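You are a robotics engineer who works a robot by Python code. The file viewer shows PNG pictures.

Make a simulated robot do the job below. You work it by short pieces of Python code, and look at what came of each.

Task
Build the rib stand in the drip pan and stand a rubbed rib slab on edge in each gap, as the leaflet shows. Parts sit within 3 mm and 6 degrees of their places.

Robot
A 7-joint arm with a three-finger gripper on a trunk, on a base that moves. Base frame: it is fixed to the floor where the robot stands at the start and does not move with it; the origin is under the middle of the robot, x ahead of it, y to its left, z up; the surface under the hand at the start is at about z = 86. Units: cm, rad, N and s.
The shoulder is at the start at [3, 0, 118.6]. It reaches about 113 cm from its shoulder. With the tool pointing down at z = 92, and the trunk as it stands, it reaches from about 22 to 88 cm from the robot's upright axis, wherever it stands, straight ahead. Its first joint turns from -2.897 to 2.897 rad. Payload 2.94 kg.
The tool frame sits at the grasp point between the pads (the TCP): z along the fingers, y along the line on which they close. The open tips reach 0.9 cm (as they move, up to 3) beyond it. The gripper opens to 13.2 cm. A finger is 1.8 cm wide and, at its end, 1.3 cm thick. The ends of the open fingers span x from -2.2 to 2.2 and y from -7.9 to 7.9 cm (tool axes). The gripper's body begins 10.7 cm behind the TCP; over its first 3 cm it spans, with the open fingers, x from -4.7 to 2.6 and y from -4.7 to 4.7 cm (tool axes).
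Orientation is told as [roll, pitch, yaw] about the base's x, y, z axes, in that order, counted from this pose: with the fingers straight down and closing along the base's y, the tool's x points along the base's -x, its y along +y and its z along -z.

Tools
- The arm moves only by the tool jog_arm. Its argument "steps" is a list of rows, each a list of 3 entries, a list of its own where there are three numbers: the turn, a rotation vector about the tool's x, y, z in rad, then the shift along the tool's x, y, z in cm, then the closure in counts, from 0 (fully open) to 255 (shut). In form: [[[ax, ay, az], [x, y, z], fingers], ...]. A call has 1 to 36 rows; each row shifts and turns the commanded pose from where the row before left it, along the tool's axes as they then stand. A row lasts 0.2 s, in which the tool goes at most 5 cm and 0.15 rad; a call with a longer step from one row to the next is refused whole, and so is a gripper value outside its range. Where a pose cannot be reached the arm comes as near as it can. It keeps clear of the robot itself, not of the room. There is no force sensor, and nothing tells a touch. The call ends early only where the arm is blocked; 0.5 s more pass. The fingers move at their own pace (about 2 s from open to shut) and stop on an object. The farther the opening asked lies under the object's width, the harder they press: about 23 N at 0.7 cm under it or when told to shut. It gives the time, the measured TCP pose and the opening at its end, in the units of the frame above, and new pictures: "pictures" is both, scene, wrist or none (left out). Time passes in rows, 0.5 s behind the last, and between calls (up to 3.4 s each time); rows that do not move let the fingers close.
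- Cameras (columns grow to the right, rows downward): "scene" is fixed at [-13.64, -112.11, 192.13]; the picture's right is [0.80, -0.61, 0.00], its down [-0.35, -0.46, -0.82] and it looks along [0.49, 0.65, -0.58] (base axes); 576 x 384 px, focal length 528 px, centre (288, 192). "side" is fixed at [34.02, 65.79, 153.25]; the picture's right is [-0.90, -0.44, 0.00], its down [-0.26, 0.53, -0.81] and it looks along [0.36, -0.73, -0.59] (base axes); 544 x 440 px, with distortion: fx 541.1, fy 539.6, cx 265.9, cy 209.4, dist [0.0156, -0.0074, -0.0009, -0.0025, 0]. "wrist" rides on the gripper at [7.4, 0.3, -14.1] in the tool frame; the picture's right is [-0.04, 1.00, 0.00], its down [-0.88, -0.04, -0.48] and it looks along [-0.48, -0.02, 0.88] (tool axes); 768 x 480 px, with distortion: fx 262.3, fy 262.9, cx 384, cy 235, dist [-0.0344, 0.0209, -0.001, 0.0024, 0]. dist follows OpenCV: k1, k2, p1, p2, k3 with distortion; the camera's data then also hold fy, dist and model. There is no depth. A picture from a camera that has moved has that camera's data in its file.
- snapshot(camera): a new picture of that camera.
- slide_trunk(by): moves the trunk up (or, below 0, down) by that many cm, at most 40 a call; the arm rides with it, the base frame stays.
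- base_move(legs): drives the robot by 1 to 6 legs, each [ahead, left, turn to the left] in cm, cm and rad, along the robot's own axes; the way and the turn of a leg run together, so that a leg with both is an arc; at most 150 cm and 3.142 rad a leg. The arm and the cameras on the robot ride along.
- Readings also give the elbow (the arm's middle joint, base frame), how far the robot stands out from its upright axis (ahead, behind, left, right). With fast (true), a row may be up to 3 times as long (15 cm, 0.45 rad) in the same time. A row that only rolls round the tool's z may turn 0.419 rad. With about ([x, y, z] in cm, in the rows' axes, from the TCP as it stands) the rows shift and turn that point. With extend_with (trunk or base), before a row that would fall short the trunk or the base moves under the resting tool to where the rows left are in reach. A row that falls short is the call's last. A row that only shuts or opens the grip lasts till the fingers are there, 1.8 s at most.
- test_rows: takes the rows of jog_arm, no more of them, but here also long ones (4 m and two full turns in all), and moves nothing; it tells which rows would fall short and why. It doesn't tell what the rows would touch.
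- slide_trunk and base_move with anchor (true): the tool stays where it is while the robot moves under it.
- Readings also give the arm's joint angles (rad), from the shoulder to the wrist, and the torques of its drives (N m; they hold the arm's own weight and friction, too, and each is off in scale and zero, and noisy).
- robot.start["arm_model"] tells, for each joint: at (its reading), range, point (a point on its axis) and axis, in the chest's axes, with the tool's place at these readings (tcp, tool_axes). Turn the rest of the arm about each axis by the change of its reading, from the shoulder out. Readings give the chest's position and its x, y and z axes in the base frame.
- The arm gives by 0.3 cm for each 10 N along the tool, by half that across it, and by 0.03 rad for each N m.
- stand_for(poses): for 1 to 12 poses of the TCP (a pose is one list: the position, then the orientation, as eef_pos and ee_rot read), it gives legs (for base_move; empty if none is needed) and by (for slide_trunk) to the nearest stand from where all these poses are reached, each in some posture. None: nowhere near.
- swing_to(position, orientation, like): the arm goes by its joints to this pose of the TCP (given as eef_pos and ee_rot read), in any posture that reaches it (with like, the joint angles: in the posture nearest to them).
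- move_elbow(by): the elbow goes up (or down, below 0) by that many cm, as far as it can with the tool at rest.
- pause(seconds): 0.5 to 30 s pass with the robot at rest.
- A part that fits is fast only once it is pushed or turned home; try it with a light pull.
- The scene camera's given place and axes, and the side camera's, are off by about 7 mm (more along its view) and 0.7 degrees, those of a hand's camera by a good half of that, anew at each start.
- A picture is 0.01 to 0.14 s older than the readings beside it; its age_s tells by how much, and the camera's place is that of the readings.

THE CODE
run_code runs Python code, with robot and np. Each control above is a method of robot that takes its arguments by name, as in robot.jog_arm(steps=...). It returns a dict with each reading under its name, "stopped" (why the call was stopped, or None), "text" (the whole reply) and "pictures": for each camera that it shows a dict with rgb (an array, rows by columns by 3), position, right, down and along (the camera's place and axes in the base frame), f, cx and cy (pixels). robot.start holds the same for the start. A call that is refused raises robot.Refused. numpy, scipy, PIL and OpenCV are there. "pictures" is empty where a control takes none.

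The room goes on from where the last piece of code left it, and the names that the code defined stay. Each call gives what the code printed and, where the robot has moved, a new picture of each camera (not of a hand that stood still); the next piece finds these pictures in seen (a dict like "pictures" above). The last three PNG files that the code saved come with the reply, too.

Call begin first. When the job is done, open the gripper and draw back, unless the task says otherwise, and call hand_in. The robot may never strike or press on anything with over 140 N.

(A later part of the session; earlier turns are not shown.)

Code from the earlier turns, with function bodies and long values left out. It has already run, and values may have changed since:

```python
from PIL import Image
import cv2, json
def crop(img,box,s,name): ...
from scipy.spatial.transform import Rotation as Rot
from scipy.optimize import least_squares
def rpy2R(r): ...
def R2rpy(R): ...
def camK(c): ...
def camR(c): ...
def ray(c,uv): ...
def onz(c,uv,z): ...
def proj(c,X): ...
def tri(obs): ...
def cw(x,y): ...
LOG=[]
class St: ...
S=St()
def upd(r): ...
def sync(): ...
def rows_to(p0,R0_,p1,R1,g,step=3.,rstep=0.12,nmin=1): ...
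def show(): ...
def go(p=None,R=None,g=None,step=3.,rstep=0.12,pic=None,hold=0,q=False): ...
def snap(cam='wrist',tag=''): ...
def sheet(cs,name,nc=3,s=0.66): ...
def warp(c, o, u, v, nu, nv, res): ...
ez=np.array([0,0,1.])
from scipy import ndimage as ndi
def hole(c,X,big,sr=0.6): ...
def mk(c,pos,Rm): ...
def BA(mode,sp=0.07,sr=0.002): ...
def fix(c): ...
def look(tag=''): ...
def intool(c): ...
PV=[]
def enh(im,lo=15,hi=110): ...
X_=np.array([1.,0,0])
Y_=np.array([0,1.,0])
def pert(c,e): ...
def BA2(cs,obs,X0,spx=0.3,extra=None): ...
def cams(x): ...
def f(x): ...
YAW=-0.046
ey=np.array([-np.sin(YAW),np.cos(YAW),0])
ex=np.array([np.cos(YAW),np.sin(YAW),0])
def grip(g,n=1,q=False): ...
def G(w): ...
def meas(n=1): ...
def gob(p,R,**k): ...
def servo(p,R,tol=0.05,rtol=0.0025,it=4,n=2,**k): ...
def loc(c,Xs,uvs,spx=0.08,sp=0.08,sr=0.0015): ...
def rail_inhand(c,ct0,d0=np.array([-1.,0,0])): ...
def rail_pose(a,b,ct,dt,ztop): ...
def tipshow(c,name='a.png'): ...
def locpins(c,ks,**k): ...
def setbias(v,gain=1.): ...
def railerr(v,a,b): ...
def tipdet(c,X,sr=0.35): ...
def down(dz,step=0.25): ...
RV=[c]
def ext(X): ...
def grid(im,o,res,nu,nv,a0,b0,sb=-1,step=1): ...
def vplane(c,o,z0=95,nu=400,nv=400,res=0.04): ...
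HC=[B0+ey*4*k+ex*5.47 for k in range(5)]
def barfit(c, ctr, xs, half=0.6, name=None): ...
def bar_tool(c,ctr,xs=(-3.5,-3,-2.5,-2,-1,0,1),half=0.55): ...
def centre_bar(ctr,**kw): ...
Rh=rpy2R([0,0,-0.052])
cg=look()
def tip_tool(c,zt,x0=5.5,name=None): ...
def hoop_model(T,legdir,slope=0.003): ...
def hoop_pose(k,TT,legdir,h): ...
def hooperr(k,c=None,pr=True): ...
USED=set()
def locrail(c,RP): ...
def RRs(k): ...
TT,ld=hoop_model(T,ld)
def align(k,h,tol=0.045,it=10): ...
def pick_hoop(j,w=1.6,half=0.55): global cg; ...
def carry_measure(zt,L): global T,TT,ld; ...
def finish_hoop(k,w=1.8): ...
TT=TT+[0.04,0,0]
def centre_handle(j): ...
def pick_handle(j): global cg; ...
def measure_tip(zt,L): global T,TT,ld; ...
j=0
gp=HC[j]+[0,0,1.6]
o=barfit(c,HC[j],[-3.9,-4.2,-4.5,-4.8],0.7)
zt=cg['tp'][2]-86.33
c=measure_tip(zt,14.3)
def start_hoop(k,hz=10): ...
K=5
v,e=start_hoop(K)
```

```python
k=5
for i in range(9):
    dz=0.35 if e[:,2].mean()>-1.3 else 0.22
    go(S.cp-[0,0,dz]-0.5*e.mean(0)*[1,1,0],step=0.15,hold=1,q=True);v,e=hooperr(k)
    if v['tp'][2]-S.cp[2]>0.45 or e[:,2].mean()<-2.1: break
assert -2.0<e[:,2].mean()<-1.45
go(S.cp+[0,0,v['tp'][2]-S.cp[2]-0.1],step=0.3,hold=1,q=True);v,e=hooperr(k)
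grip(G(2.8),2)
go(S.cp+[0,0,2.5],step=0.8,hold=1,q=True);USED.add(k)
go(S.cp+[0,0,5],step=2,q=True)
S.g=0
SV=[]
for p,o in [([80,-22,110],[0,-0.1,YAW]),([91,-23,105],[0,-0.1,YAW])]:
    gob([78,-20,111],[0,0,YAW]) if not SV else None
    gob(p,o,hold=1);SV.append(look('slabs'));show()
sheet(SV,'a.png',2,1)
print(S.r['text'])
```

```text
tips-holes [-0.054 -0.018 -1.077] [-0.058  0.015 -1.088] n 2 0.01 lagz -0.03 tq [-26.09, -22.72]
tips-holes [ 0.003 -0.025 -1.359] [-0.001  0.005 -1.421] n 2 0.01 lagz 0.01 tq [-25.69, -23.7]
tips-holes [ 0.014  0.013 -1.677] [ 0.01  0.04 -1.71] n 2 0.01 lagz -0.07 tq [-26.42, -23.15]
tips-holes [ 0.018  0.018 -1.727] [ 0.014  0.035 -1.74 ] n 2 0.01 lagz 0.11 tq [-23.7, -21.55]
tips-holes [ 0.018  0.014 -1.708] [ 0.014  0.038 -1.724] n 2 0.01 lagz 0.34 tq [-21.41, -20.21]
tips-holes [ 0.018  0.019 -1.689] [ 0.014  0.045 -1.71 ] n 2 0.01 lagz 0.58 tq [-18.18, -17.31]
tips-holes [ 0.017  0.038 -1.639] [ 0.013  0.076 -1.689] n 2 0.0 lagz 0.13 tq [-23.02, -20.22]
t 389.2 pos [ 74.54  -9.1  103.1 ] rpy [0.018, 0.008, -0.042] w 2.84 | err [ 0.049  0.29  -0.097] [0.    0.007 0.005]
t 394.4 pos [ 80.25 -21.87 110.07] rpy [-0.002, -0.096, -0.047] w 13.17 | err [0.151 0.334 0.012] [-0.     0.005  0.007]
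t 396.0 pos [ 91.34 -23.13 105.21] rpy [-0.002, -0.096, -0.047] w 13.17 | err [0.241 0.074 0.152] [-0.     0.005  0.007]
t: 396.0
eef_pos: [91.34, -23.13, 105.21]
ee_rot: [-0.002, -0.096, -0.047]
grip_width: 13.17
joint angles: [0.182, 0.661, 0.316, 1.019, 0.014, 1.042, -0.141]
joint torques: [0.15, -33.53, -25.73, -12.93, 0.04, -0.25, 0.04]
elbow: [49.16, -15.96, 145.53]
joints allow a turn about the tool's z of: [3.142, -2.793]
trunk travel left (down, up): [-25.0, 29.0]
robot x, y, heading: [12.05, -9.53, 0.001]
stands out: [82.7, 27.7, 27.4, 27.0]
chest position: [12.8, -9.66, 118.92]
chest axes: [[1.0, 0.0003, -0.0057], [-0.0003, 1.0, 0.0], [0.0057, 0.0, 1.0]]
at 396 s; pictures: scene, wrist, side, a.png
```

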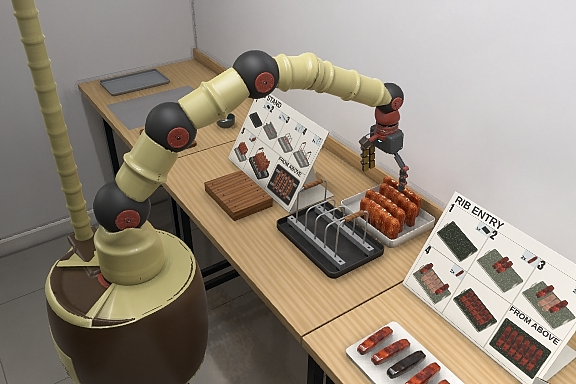

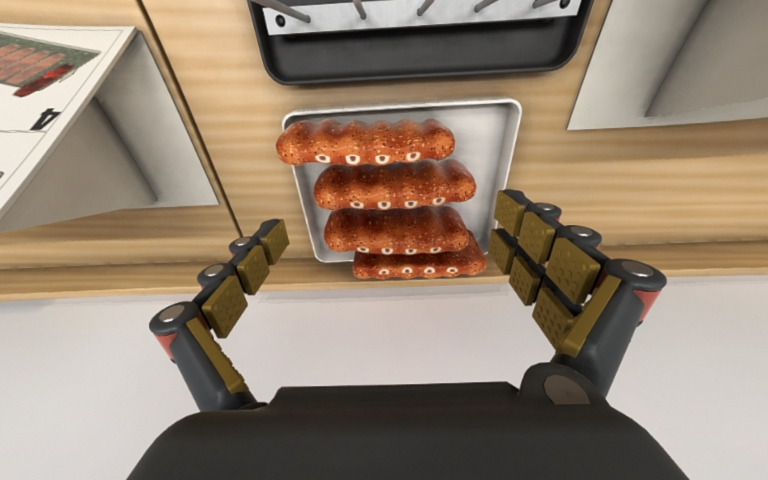

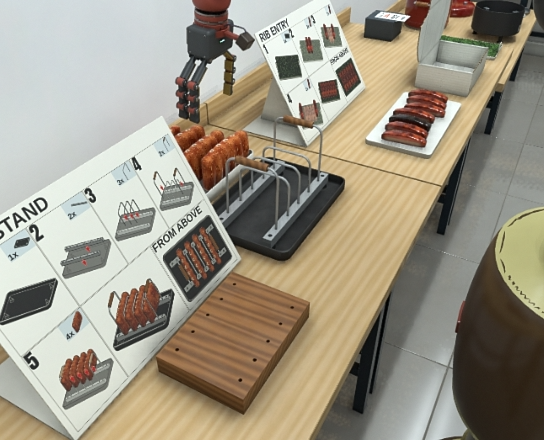

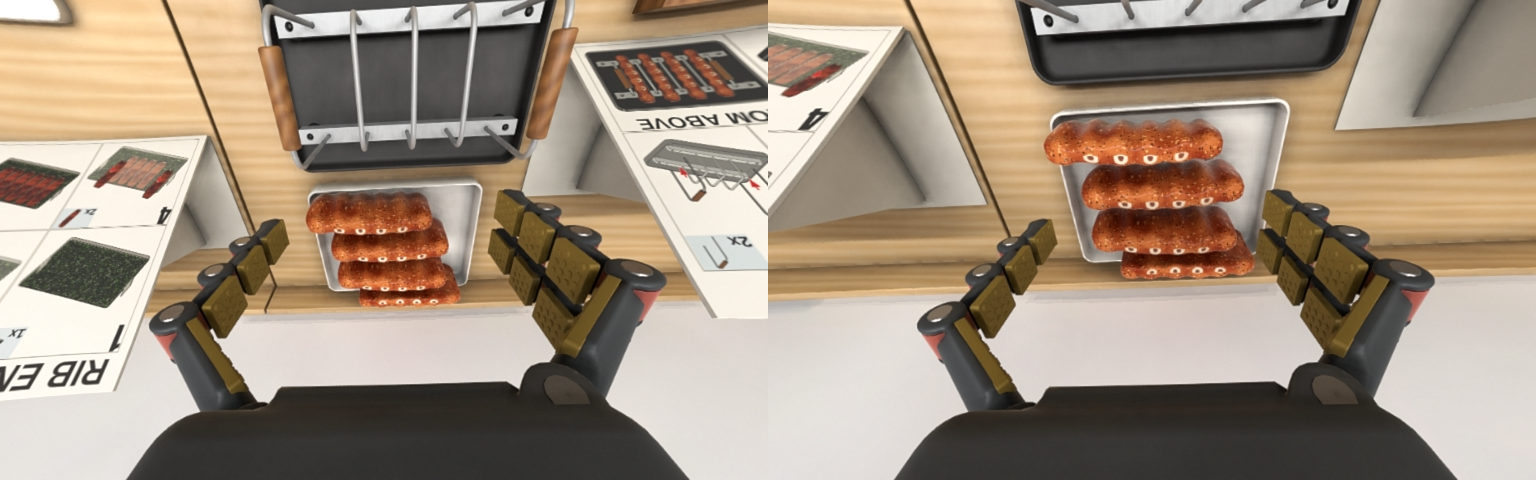

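```python
print('wall foot',onz(SV[1],[(100,285),(300,272),(700,258)],86))
print('edge',onz(c,[(250,87),(560,67)],86))
gob([76,-12,112],[0,0,YAW]);
r=upd(robot.base_move(legs=[[3.3,-11,0]]));print(r['text'])
r=upd(robot.slide_trunk(by=7));print(r['text'])
sync();S.bp[:]=0;S.br[:]=0
gob([76,-19,110],[0,0,YAW],hold=1);show()
c=look();v=locrail(c,RRs(1));print(v['e'],v['n'],v['rms'])
```

```text
wall foot [[110.414 -75.202  86.   ]
 [110.585 -39.204  86.   ]
 [113.671  25.219  86.   ]]
edge [[ 44.404 -31.922  86.   ]
 [ 46.093   4.887  86.   ]]
t: 400.2
eef_pos: [79.58, -23.87, 112.2]
ee_rot: [0.002, -0.001, -0.052]
grip_width: 13.17
joint angles: [0.047, 0.244, 0.412, 1.419, 0.002, 1.059, -0.002]
joint torques: [-0.3, -25.98, -22.64, -11.97, 0.16, -0.05, -0.01]
elbow: [40.64, -22.04, 155.69]
trunk travel left (down, up): [-25.3, 28.7]
robot x, y, heading: [15.41, -20.9, -0.007]
stands out: [69.2, 28.5, 27.4, 27.1]
chest position: [16.02, -20.95, 118.86]
chest axes: [[1.0, -0.0036, -0.0053], [0.0036, 1.0, 0.0001], [0.0053, -0.0001, 1.0]]
t: 401.6
eef_pos: [79.61, -23.77, 119.09]
ee_rot: [0.0, -0.001, -0.052]
grip_width: 13.17
joint angles: [0.047, 0.246, 0.408, 1.422, 0.002, 1.058, 0.0]
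joint torques: [0.81, -25.73, -22.84, -11.95, -0.01, 0.14, -0.05]
elbow: [40.92, -21.75, 162.68]
trunk travel left (down, up): [-32.3, 21.7]
robot x, y, heading: [15.4, -20.88, -0.007]
stands out: [69.1, 28.5, 27.5, 27.1]
chest position: [16.08, -20.7, 125.8]
chest axes: [[1.0, -0.0033, -0.0051], [0.0033, 1.0, -0.0007], [0.0051, 0.0007, 1.0]]
t 403.8 pos [ 75.96 -19.24 109.95] rpy [0.003, 0.0, -0.044] w 13.17 | err [-0.04 -0.24 -0.05] [ 0.003 -0.     0.002]
[ 0.052  0.072 -0.079  0.001 -0.     0.   ] 2 0.012305738587209798
at 404 s; pictures: scene, wrist, side
```

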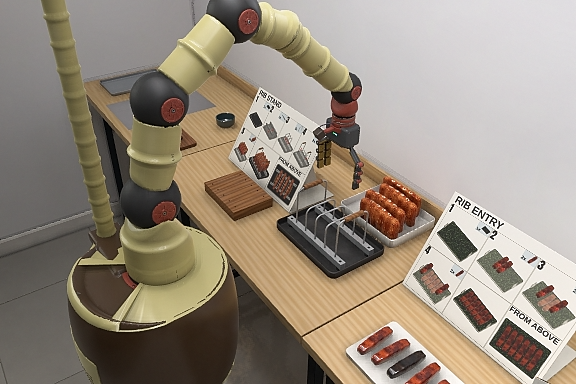

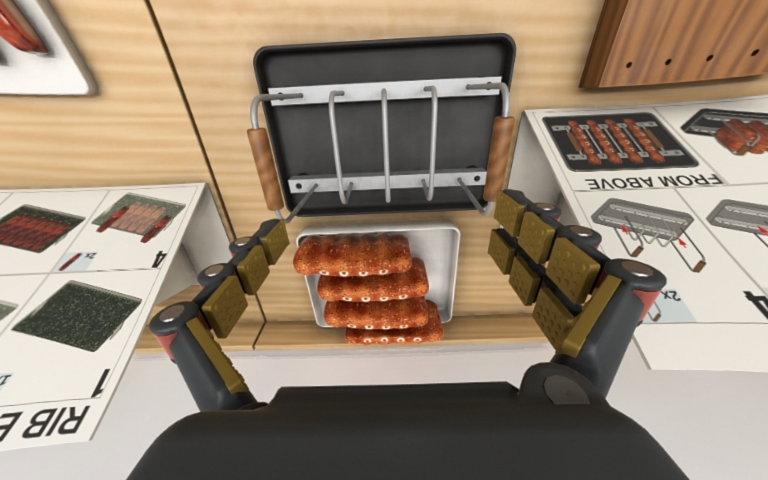

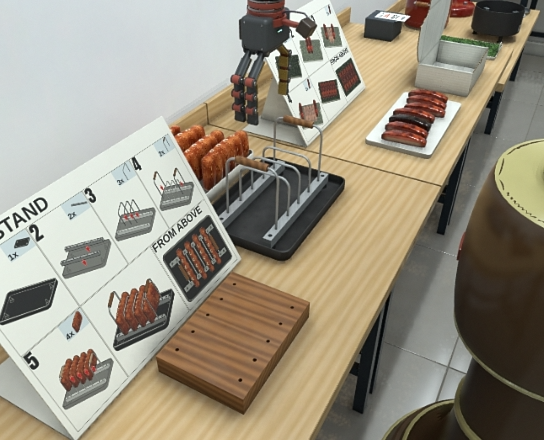

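```python
S.g=G(9)
Rp=rpy2R([0,0,YAW+np.pi/2]);Rm=rpy2R([0,0,YAW-np.pi/2])
gob([88,-22,108],[0,0,YAW]);gob([88,-22,108],Rp)
for p in ([87.5,-25,104],[93,-22,103],[97,-30,103],[100,-20,103]):
    gob(p,Rp,hold=1);SV.append(look('slabs'));show()
gob([95,-22,106],Rp);gob([95,-22,106],[0,0,YAW]);gob([97,-22,104],[0,0.0,YAW],hold=1);SV.append(look('slabs'));gob([95,-22,106],Rm)
for p in ([91,-16,104],[98,-16,104]):
    gob(p,Rm,hold=1);SV.append(look('slabs'));show()
gob([92,-22,108],Rm);gob([92,-22,108],[0,0,YAW])
sheet(SV[2:],'a.png',2,1)
```

```text
t 409.9 pos [ 87.66 -24.95 103.97] rpy [0.0, 0.002, 1.528] w 9.03 | err [ 0.16  0.05 -0.03] [-0.002  0.     0.003]
t 411.1 pos [ 93.23 -22.11 103.11] rpy [0.002, 0.004, 1.528] w 9.03 | err [ 0.23 -0.11  0.11] [-0.004  0.002  0.003]
t 412.3 pos [ 97.06 -29.94 103.13] rpy [0.002, 0.002, 1.528] w 9.03 | err [0.06 0.06 0.13] [-0.002  0.002  0.003]
t 413.7 pos [100.03 -19.98 103.13] rpy [0.0, 0.0, 1.527] w 9.03 | err [0.03 0.02 0.13] [0.    0.    0.002]
t 423.7 pos [ 90.93 -15.76 104.02] rpy [0.0, 0.002, -1.616] w 9.03 | err [-0.07  0.24  0.02] [ 0.002 -0.     0.001]
t 425.0 pos [ 97.98 -16.12 104.11] rpy [-0.002, 0.002, -1.616] w 9.03 | err [-0.02 -0.12  0.11] [0.002 0.002 0.001]
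at 429 s; pictures: scene, wrist, side, a.png
```

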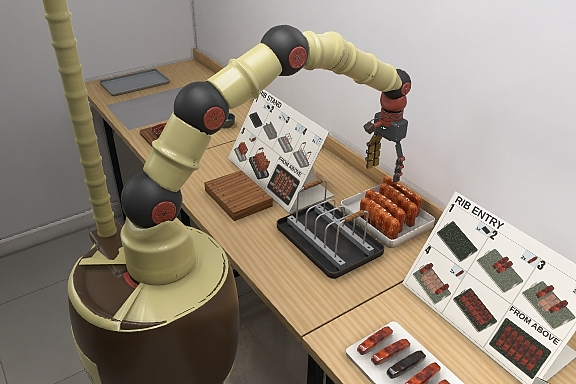

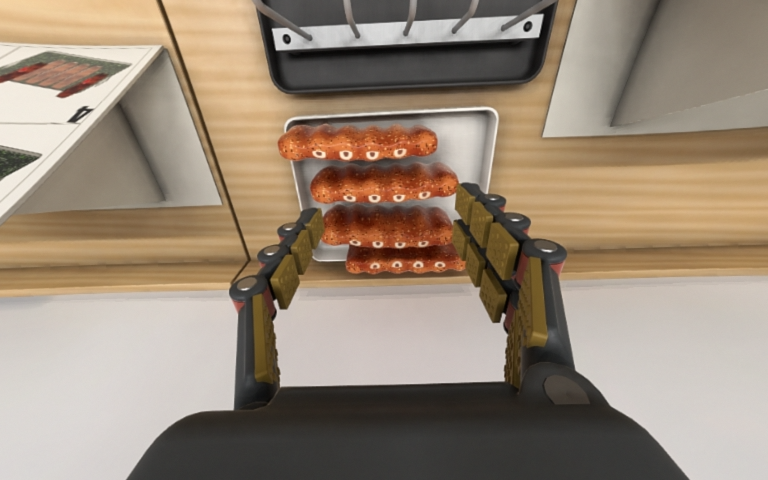

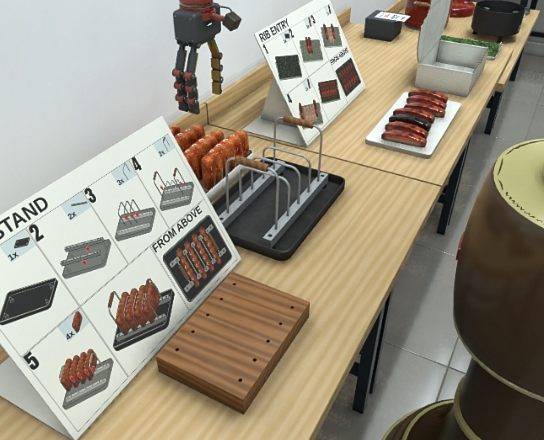

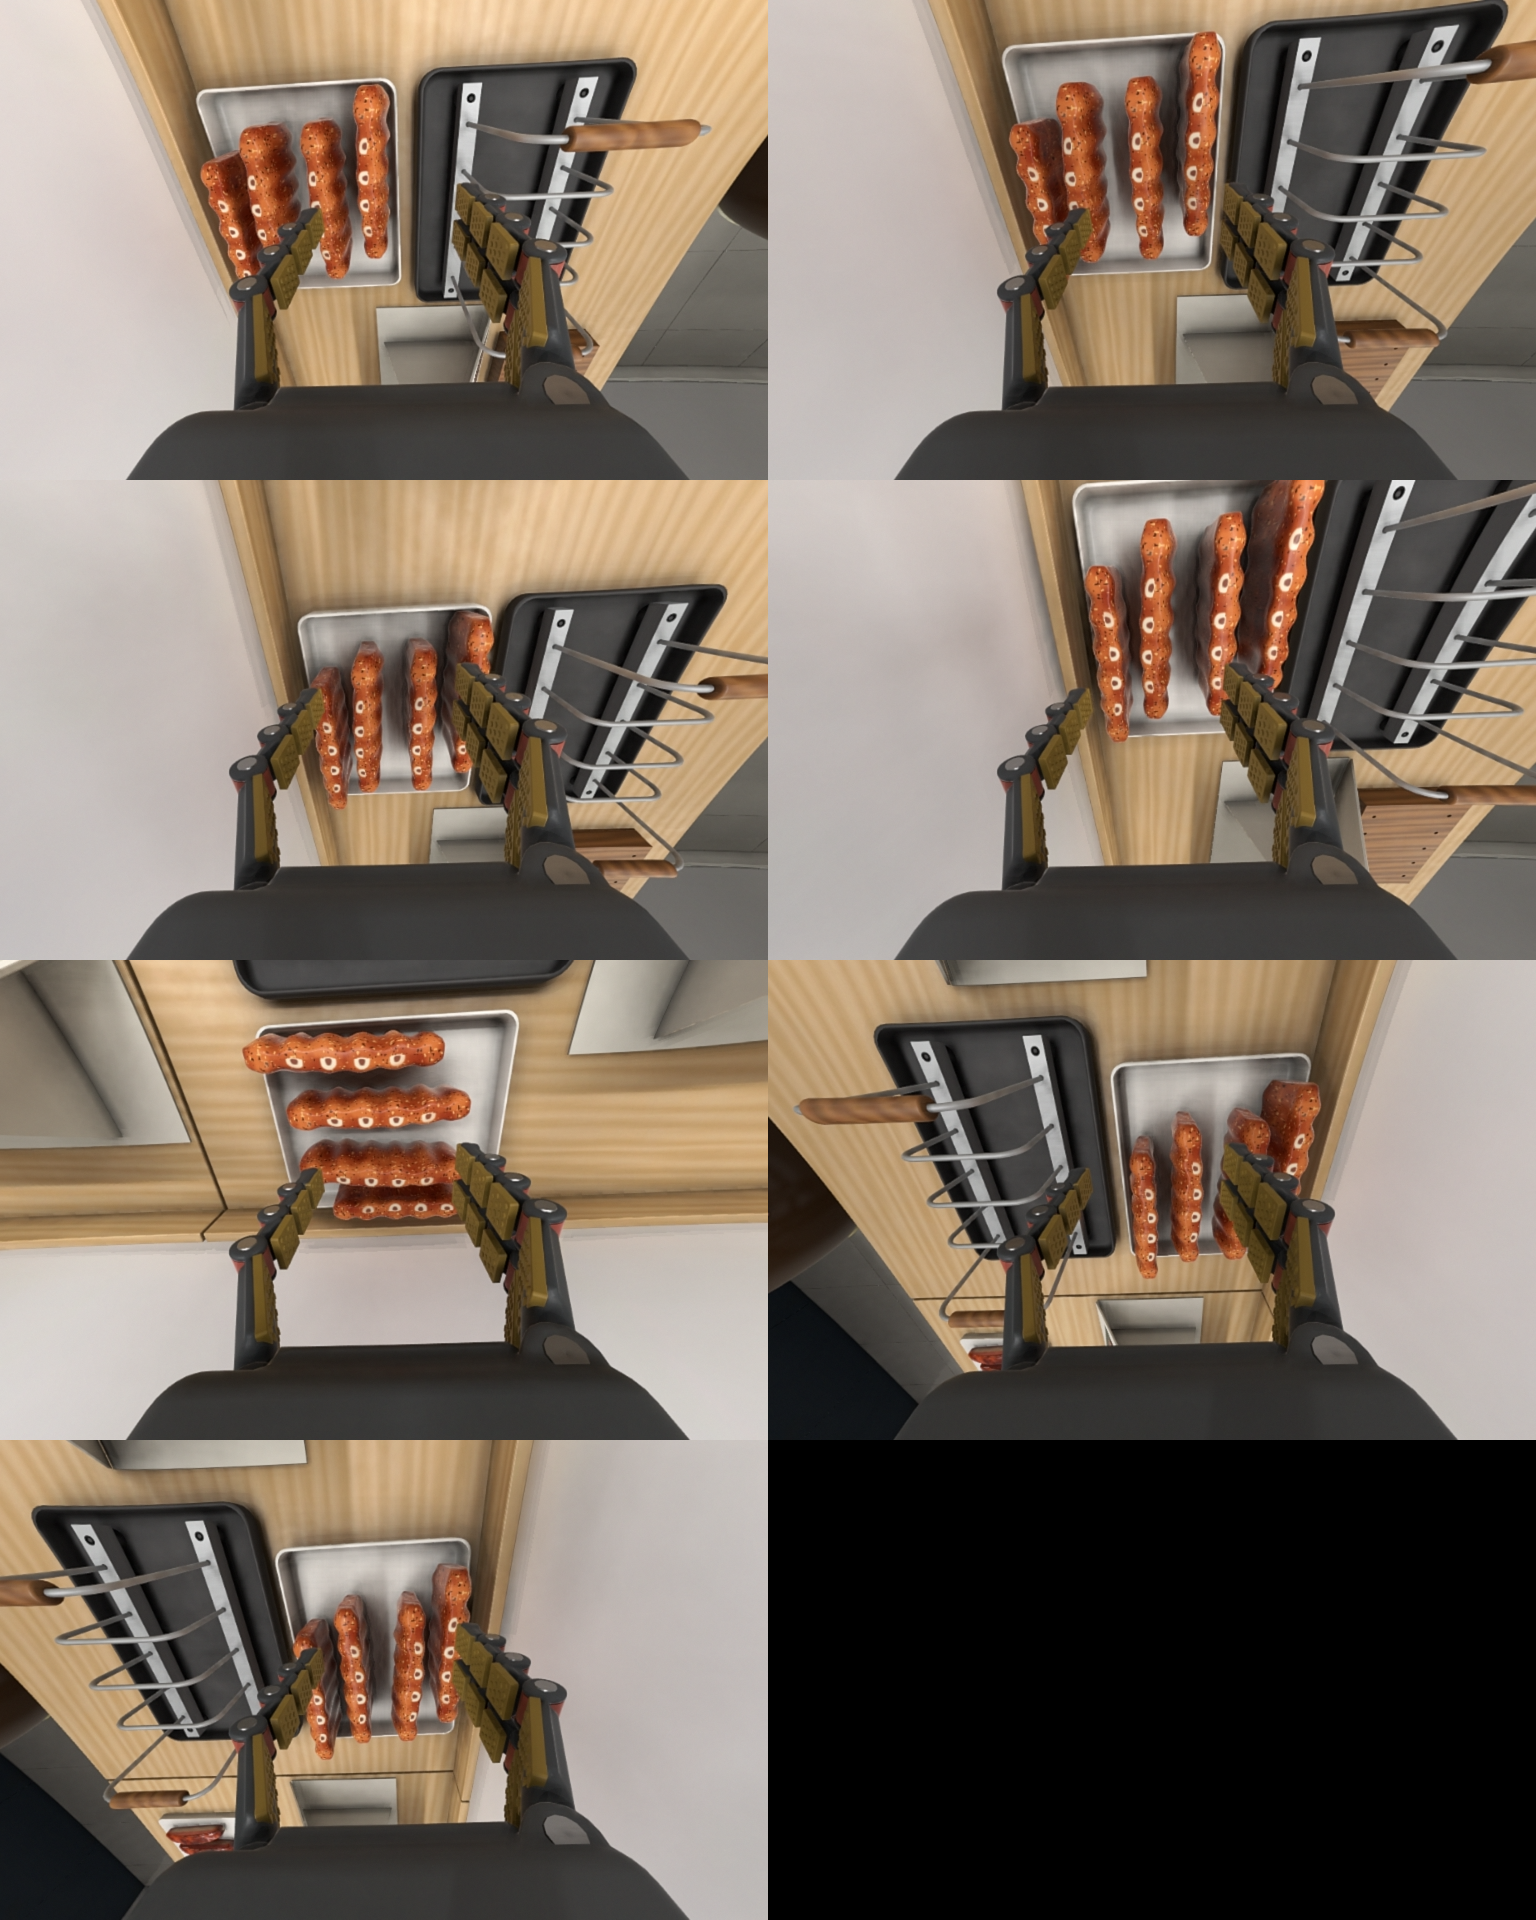

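```python
print(tri([(SV[6],(295,102)),(SV[2],(364,145)),(SV[3],(1199-768,102)),(SV[1],(323,158))]))
def bone(c,X,sr=0.6,u=None,v_=None):
    res=0.025;n=101
    u=ey if u is None else u; v_=ex if v_ is None else v_
    im,Gd=warp(c,X,u,v_,n,n,res);f=im.astype(float);wh=np.clip((f[...,2]/(f[...,0]+1)-0.45)/0.2,0,1)*np.clip((f[...,1]-95)/40,0,1)*(f[...,0]-f[...,2]>18)
    k=26;ky,kx=np.mgrid[-k:k+1,-k:k+1];kr=np.hypot(kx,ky)*res
    ker=((kr>0.22)&(kr<0.45))*1.;ker/=ker.sum()
    s=cv2.filter2D(wh,-1,ker,borderType=cv2.BORDER_CONSTANT);yy,xx=np.mgrid[:n,:n];s[np.hypot(xx-50,yy-50)*res>sr]=-1
    j,i=np.unravel_index(s.argmax(),s.shape)
    if s[j,i]<0.45: return None
    m=(wh>0.5)&(np.hypot(xx-i,yy-j)*res<0.75);lab,nl=ndi.label(m)
    if nl==0: return None
    sz=ndi.sum(m,lab,range(1,nl+1));m=np.isin(lab,1+np.where(sz>0.25*sz.max())[0])
    hull=cv2.convexHull(np.argwhere(m)[:,::-1].astype(np.int32));mm=np.zeros((n,n),np.uint8);cv2.fillConvexPoly(mm,hull,1);A=mm.sum()*res*res
    if not 0.4<A<1.25: return None
    Xc=Gd[mm>0].mean(0);return proj(c,Xc)[0],A,Xc
b0=[[(295,102),(328,101),(362,102),(396,98)],[(336,161),(366,161),(396,160),(428,157)],[(343,221),(371,221),(398,220),(425,218)],[(369,250),(395,250),(421,249),(446,248)]]
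BN=onz(SV[6],np.reshape(b0,(-1,2)),95.2)
for rep in range(2):
    ob=[]
    for v,c in enumerate(SV):
        for k,X in enumerate(BN):
            h=bone(c,X,0.7 if rep==0 else 0.3)
            if h: ob.append((v,k,h[0]))
    BN,e=BA2(SV,ob,BN,0.3);print(len(ob))
BN=BN.reshape(4,4,3);print(BN)
for s_ in BN: 
    m=s_.mean(0);print(m,'along',(s_-m)@ey,'across',(s_-m)@ex)
```

```text
(array([ 89.402, -28.733,  94.986]), [array([-1.33 , -1.565]), array([-0.61 ,  0.305]), array([-1.428,  0.762]), array([ 0.032, -0.506])])
px rms 0.2747159185917378
129
px rms 0.2676422925269484
129
[[[ 89.442 -28.73   95.133]
  [ 89.736 -26.064  95.171]
  [ 89.985 -23.418  95.146]
  [ 89.999 -20.654  95.096]]

 [[ 94.372 -26.349  95.118]
  [ 94.594 -23.678  95.175]
  [ 94.763 -21.03   95.153]
  [ 94.702 -18.263  95.121]]

 [[100.004 -26.524  95.116]
  [100.372 -23.858  95.191]
  [100.712 -21.237  95.133]
  [100.814 -18.467  95.096]]

 [[103.539 -24.507  95.077]
  [103.51  -21.743  95.13 ]
  [103.729 -19.101  95.157]
  [104.    -16.437  95.07 ]]]
[ 89.791 -24.717  95.136] along [-4.025 -1.348  1.306  4.068] across [-0.164  0.007  0.135  0.021]
[ 94.608 -22.33   95.142] along [-4.026 -1.347  1.306  4.067] across [-0.051  0.049  0.096 -0.093]
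[100.476 -22.522  95.134] along [-4.02  -1.34   1.294  4.066] across [-0.287 -0.042  0.177  0.152]
[103.695 -20.447  95.109] along [-4.063 -1.303  1.346  4.02 ] across [ 0.031 -0.124 -0.027  0.12 ]
at 429 s; pictures: none, as the robot has not moved
```

```python
def top(c,o,z,nu=500,nv=560,res=0.04):
    o=np.array([o[0],o[1],z]);return grid(warp(c,o,X_,-Y_,nu,nv,res)[0],o,res,nu,nv,o[0],o[1],step=2)
Image.fromarray(np.vstack([np.hstack([top(SV[v],[97.5,-22.5],93.5) for v in vs]) for vs in ((2,3,5),(4,8,6))])).save('a.png')
# face of the first slab, from the earlier low views
o=BN[0].mean(0)
ims=[]
for c in (fix(LOG[1]),PV[0],RV[3],SV[0]):
    oo=np.array([o[0]-0.0,o[1],91]);ims.append(grid(warp(c,oo,ey,-ez,800,520,0.025)[0],oo,0.025,800,520,0,91))
Image.fromarray(np.vstack([np.hstack(ims[:2]),np.hstack(ims[2:])])).save('b.png')
```

```text
at 429 s; pictures: a.png, b.png
```

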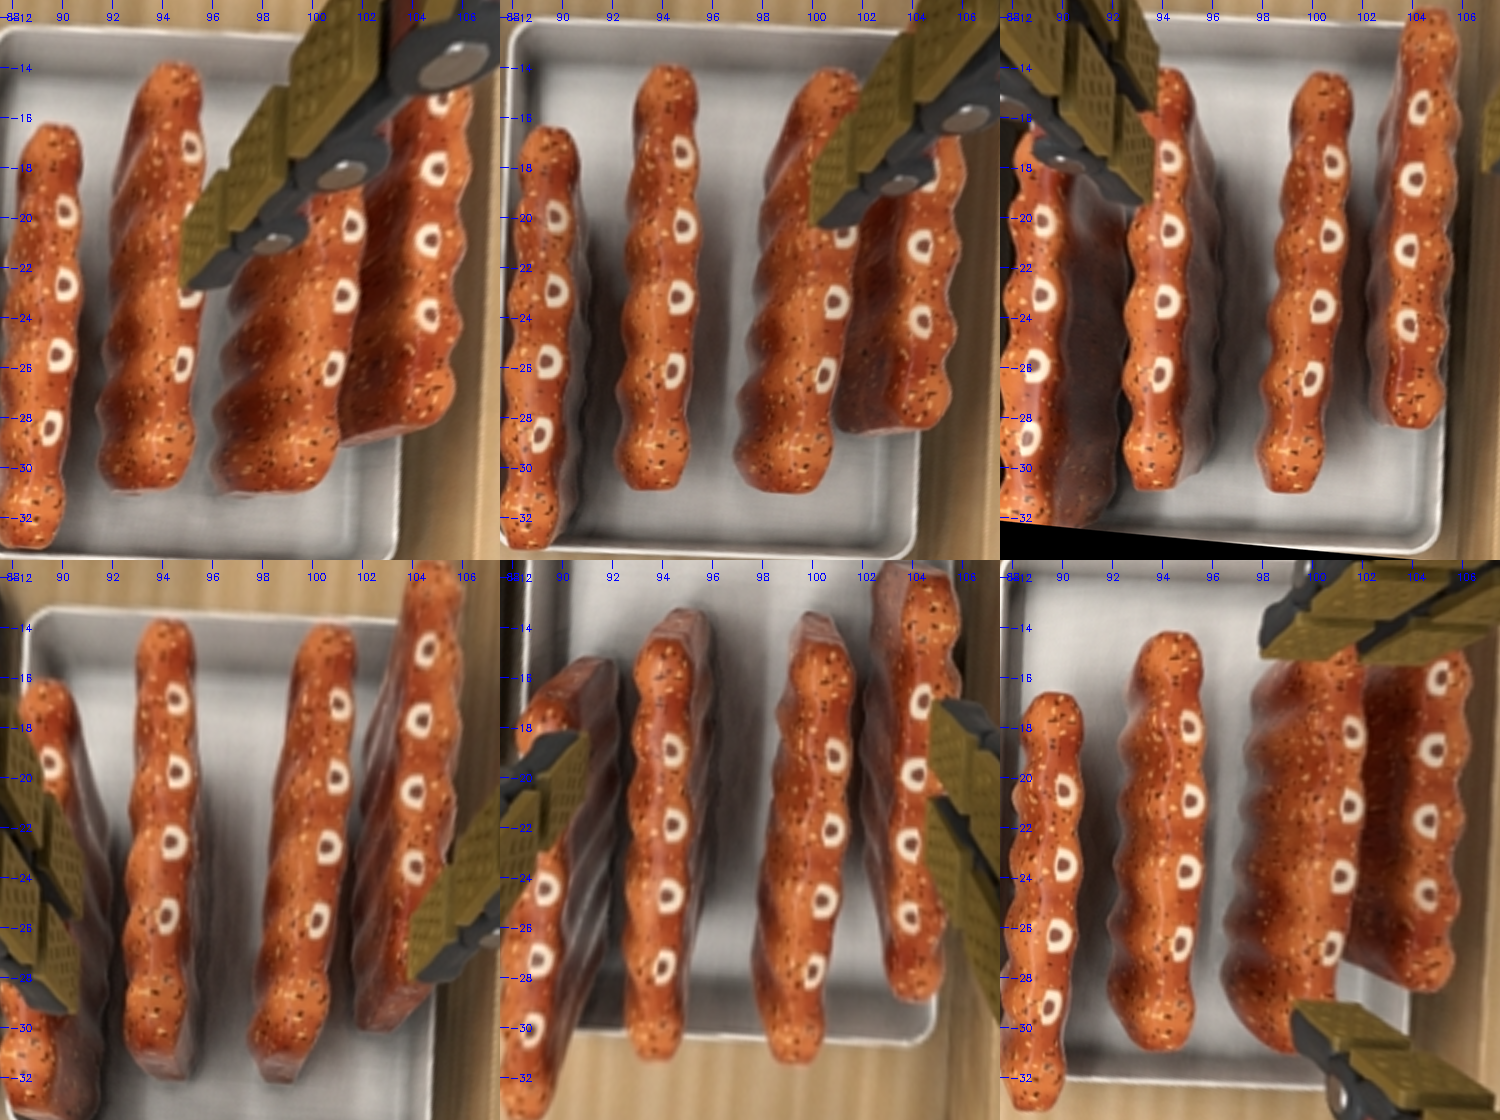

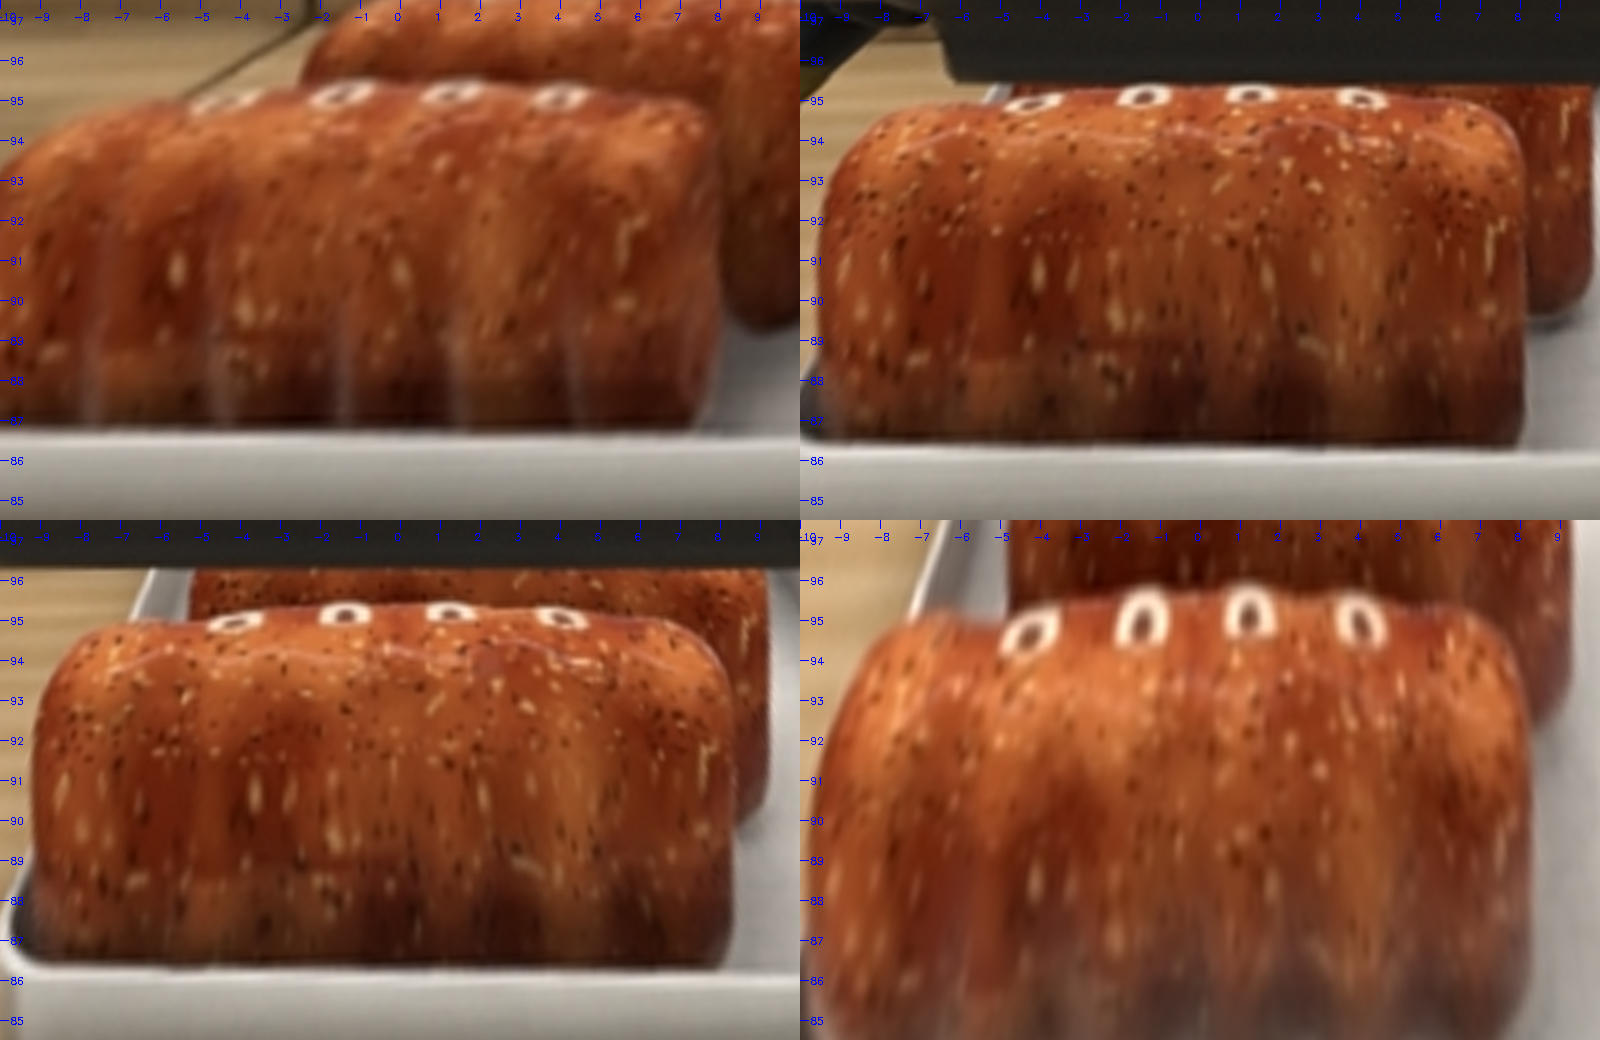

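```python
def slabframe(B,flip=1):
    m=B.mean(0);d=np.linalg.svd((B-m)[:,:2])[2][0];d=np.r_[d,0]*np.sign(d[1])*flip   # u: long axis
    n=np.cross(d,ez)  # towards the bone side
    return m,np.array([d,n,np.cross(d,n)]).T
M=[]
for i in range(4):
    fl=-1 if i==3 else 1;m,F=slabframe(BN[i],fl);loc_=(BN[i][::fl]-m)@F;M.append(loc_);print(m,np.arctan2(-F[0,0]*fl,F[1,0]*fl),loc_.T.round(2).tolist())
BM=np.mean(M[:3],0)   # bone model: u along, n across, third axis down
SC=np.array([-0.27,-0.45,0])   # slab centre line in that frame
def slabfit(c,m,F,sr=0.45,prior=(0.3,0.03),pr=True):
    ks=[];uv=[]
    for k in range(4):
        h=bone(c,m+F@BM[k],sr,F[:,0],F[:,1])
        if h: ks.append(k);uv.append(h[0])
    def mod(x): return m+x[:3],Rot.from_rotvec(x[3:]).as_matrix()@F
    def f(x):
        mm,FF=mod(x);return np.r_[((proj(c,mm+BM[ks]@FF.T)-uv)/0.3).ravel(),x[:2]/1.,x[2]/prior[0],(F.T@x[3:])/[0.01,prior[1],0.1]]
    s=least_squares(f,np.zeros(6),loss='soft_l1',f_scale=2);mm,FF=mod(s.x)
    if pr: print('slab',mm,'u',FF[:,0],ks,'rms %.2f'%(np.std(s.fun[:-6])*0.3))
    return mm,FF
def grasp_pose(m,F,z=93.0,u=5.6):
    p=m+F@[u,SC[1],0];p[2]=z
    x_=F[:,0]*[1,1,0];x_/=np.linalg.norm(x_);return p,np.array([x_,np.cross(-ez,x_),-ez]).T
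m,F=slabframe(BN[1]);gp,Rg=grasp_pose(m,F);print(gp,R2rpy(Rg))
S.g=G(3.3)
gob([gp[0],gp[1]-3,106],Rg);gob(gp+[0.15,0,6],Rg,step=2,hold=1)
c=look();m2,F2=slabfit(c,m,F,prior=(0.03,0.003));gp2,Rg2=grasp_pose(m2,F2);print(c['tp']-gp2,Rot.from_matrix(c['tR']@Rg2.T).as_rotvec())
im,_=warp(intool(c),[-3,0,4],Y_,-X_,600,800,0.025);im=grid(im,None,0.025,600,800,0,-3)
for y_ in(-3.55,-1.65,1.65,3.55): cv2.line(im,(int(300+y_/.025),0),(int(300+y_/.025),800),(0,255,0),1)
Image.fromarray(im).save('a.png')
```

```text
[ 89.791 -24.717  95.136] -0.0711526856456221 [[-4.03, -1.35, 1.31, 4.07], [-0.06, 0.04, 0.1, -0.08], [0.0, -0.03, -0.01, 0.04]]
[ 94.608 -22.33   95.142] -0.04289434693205569 [[-4.03, -1.35, 1.31, 4.07], [-0.06, 0.04, 0.1, -0.08], [0.02, -0.03, -0.01, 0.02]]
[100.476 -22.522  95.134] -0.10287239174508951 [[-4.03, -1.34, 1.3, 4.07], [-0.06, 0.03, 0.1, -0.08], [0.02, -0.06, 0.0, 0.04]]
[103.695 -20.447  95.109] -0.05932076832031727 [[-4.02, -1.35, 1.3, 4.06], [-0.07, 0.05, 0.11, -0.09], [0.04, -0.05, -0.02, 0.03]]
[ 94.398 -16.716  93.   ] [ 0.     0.    -1.614]
slab [ 94.639 -22.288  95.136] u [0.04  0.999 0.001] [0, 1, 2, 3] rms 0.09
[0.295 0.063 6.059] [ 0.002 -0.     0.   ]
at 434 s; pictures: scene, wrist, side, a.png
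```

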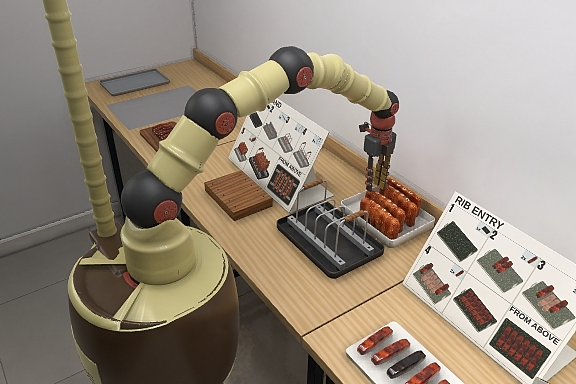

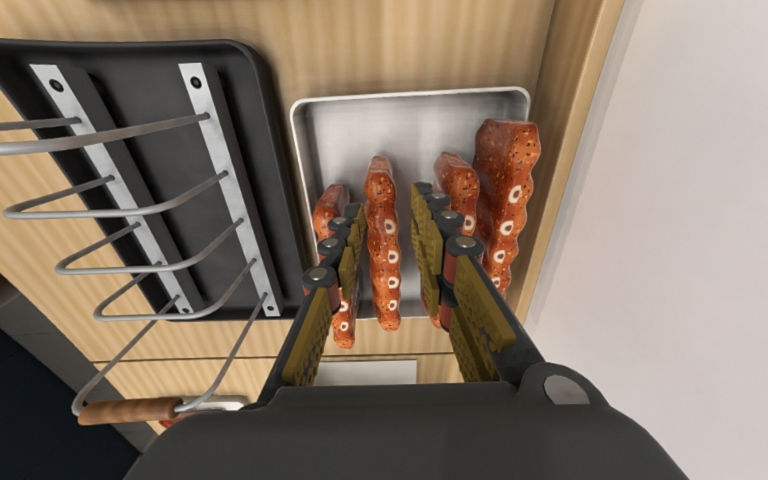

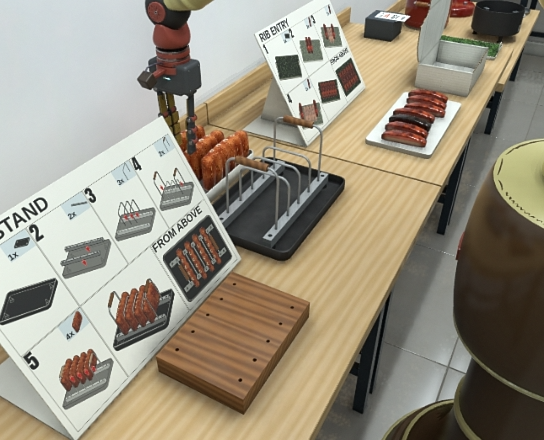

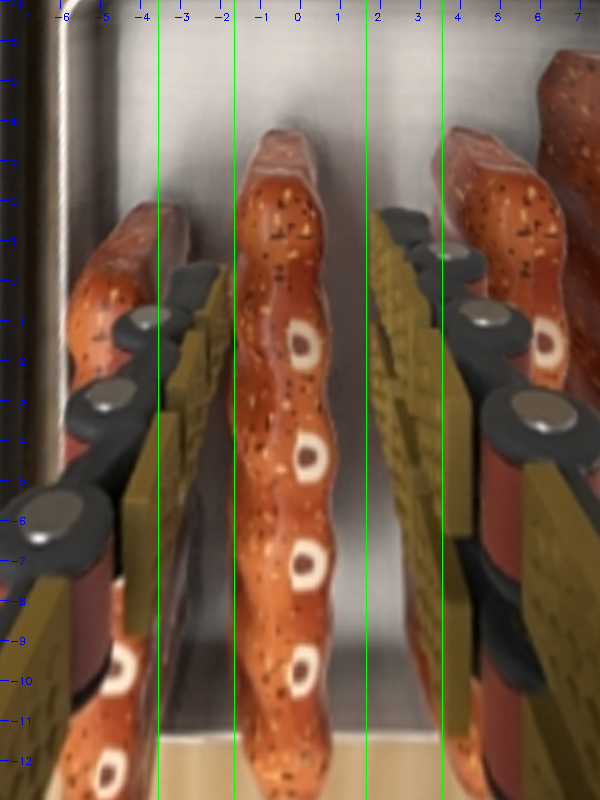

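```python
SC[1]=-0.55
def slab_servo(m,F,off,z,u=5.6,it=3,tol=0.08):
    for i in range(it):
        c=look();m2,F2=slabfit(c,m,F,prior=(0.03,0.003),pr=False);g2,R2=grasp_pose(m2,F2,z,u);g2=g2+off
        e=c['tp']-g2;er=Rot.from_matrix(c['tR']@R2.T).as_rotvec();print('err',e,er*1e3,'slab moved',m2-m)
        if np.abs(e[:2]).max()<tol and abs(e[2])<0.15: break
        if abs(e[2])>0.3 and np.abs(e[:2]).max()>0.15: go(S.cp-0.9*e*[1,1,0],q=True,hold=1);continue
        go(S.cp-e*[0.8,0.8,1],Rot.from_rotvec(-0.6*er*(np.abs(er)>0.004)).as_matrix()@S.cR,step=0.6,hold=1,q=True)
    return c
c=slab_servo(m,F,[0.08,0,0],99);c=slab_servo(m,F,[0.08,0,0],97,it=2);c=slab_servo(m,F,[0.08,0,0],95,it=2);c=slab_servo(m,F,[0.05,0,0],93,it=3)
show()
```

```text
err [0.318 0.058 0.059] [ 1.69  -0.334  0.206] slab moved [ 0.029  0.044 -0.005]
err [ 0.144  0.099 -0.004] [ 2.284 -1.145 -0.69 ] slab moved [-0.001 -0.008 -0.003]
err [ 0.026 -0.048 -0.104] [ 2.472 -0.692  0.342] slab moved [-0.064 -0.01  -0.013]
err [ 0.024 -0.049  1.896] [ 2.472 -0.692  0.523] slab moved [-0.063 -0.009 -0.013]
err [-0.054  0.104  0.21 ] [ 2.707 -0.409 -9.789] slab moved [ 0.072 -0.022  0.001]
err [-0.091 -0.08   1.962] [ 2.168 -1.294 -5.475] slab moved [ 0.032 -0.003 -0.002]
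err [ 0.031 -0.016 -0.196] [ 0.262 -1.003  4.272] slab moved [ 0.052  0.017 -0.004]
err [0.043 0.005 2.153] [-0.893 -0.496  3.468] slab moved [ 0.02  -0.107  0.012]
err [ 0.038 -0.086 -0.075] [ 0.012 -0.558 -5.865] slab moved [ 0.012  0.008 -0.004]
err [ 0.026 -0.005  0.046] [-0.273 -0.333 -5.569] slab moved [ 0.012  0.011 -0.004]
t 441.2 pos [ 94.28 -16.76  93.05] rpy [0.001, 0.0, -1.603] w 3.28 | err [ 0.094 -0.016  0.055] [-0.    -0.001  0.001]
at 441 s; pictures: scene, wrist, side
```

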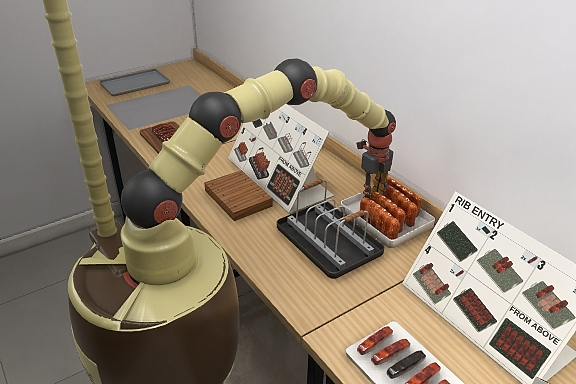

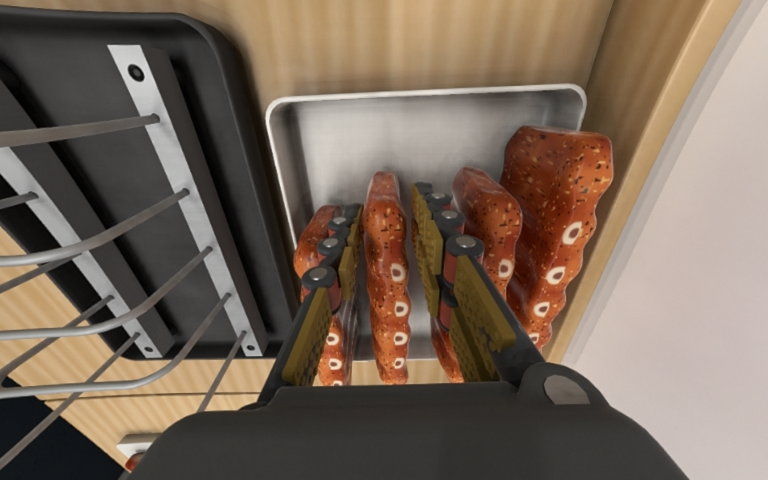

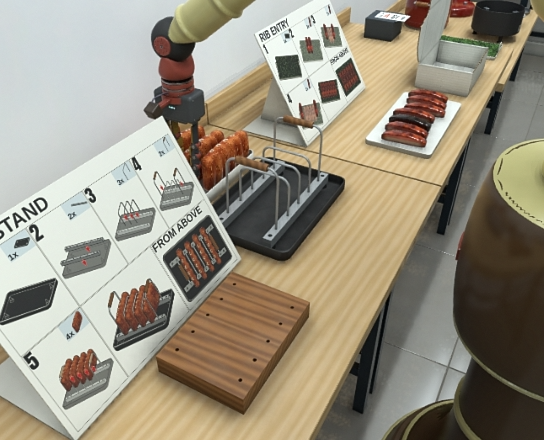

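```python
def inhand(c,mt,Ft,prior=(1.0,0.2),sr=0.6,pr=True):
    mm,FF=slabfit(c,c['tp']+c['tR']@mt,c['tR']@Ft,sr=sr,prior=prior,pr=False)
    mt,Ft=c['tR'].T@(mm-c['tp']),c['tR'].T@FF
    if pr: print('in hand',mt,'u',Ft[:,0],'w',c['w'])
    return mt,Ft
mm,FF=slabfit(c,m,F,prior=(0.03,0.003));mt,Ft=c['tR'].T@(mm-c['tp']),c['tR'].T@FF;print(mt,Ft[:,0])
mt,Ft=inhand(c,mt,Ft)
grip(255,3);cg=look();mt,Ft=inhand(cg,mt,Ft)
IM=[cg]
for dz in(0.4,0.6):
    c=down(-dz,0.2);mt,Ft=inhand(c,mt,Ft);IM.append(c)
upd(robot.pause(seconds=3));c=look();mt,Ft=inhand(c,mt,Ft);IM.append(c)
Image.fromarray(np.hstack([cv2.resize(x_['rgb'][150:400,340:440],None,fx=4,fy=4,interpolation=cv2.INTER_CUBIC) for x_ in IM])).save('a.png')
```

```text
slab [ 94.62  -22.32   95.137] u [0.027 1.    0.   ] [0, 1, 2, 3] rms 0.39
[-5.595  0.506 -2.09 ] [ 1.    -0.006 -0.001]
in hand [-5.621  0.473 -2.063] u [1.    0.008 0.   ] w 3.28
t 442.5 pos [ 94.4  -16.75  93.07] rpy [0.001, 0.0, -1.603] w 2.63 | err [ 0.214 -0.006  0.075] [-0.    -0.001  0.001]
in hand [-5.649  0.493 -2.054] u [ 1.     0.019 -0.003] w 2.63
z [ 94.25 -16.75  93.29] lag [ 0.07 -0.01 -0.11] [1. 4. 0.] tq [-0.25, -38.61, -27.33, -12.62, -0.17, -0.09, -0.04] w 2.63
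in hand [-5.809  0.507 -1.908] u [ 1.     0.008 -0.007] w 2.63
z [ 94.36 -16.78  93.83] lag [ 0.17 -0.03 -0.17] [3. 1. 1.] tq [0.06, -38.69, -26.85, -12.31, -0.06, -0.06, -0.04] w 2.63
in hand [-5.951  0.447 -1.771] u [ 0.999  0.012 -0.053] w 2.63
in hand [-5.977  0.434 -1.75 ] u [ 0.998  0.015 -0.053] w 2.63
at 447 s; pictures: scene, wrist, side, a.png
```

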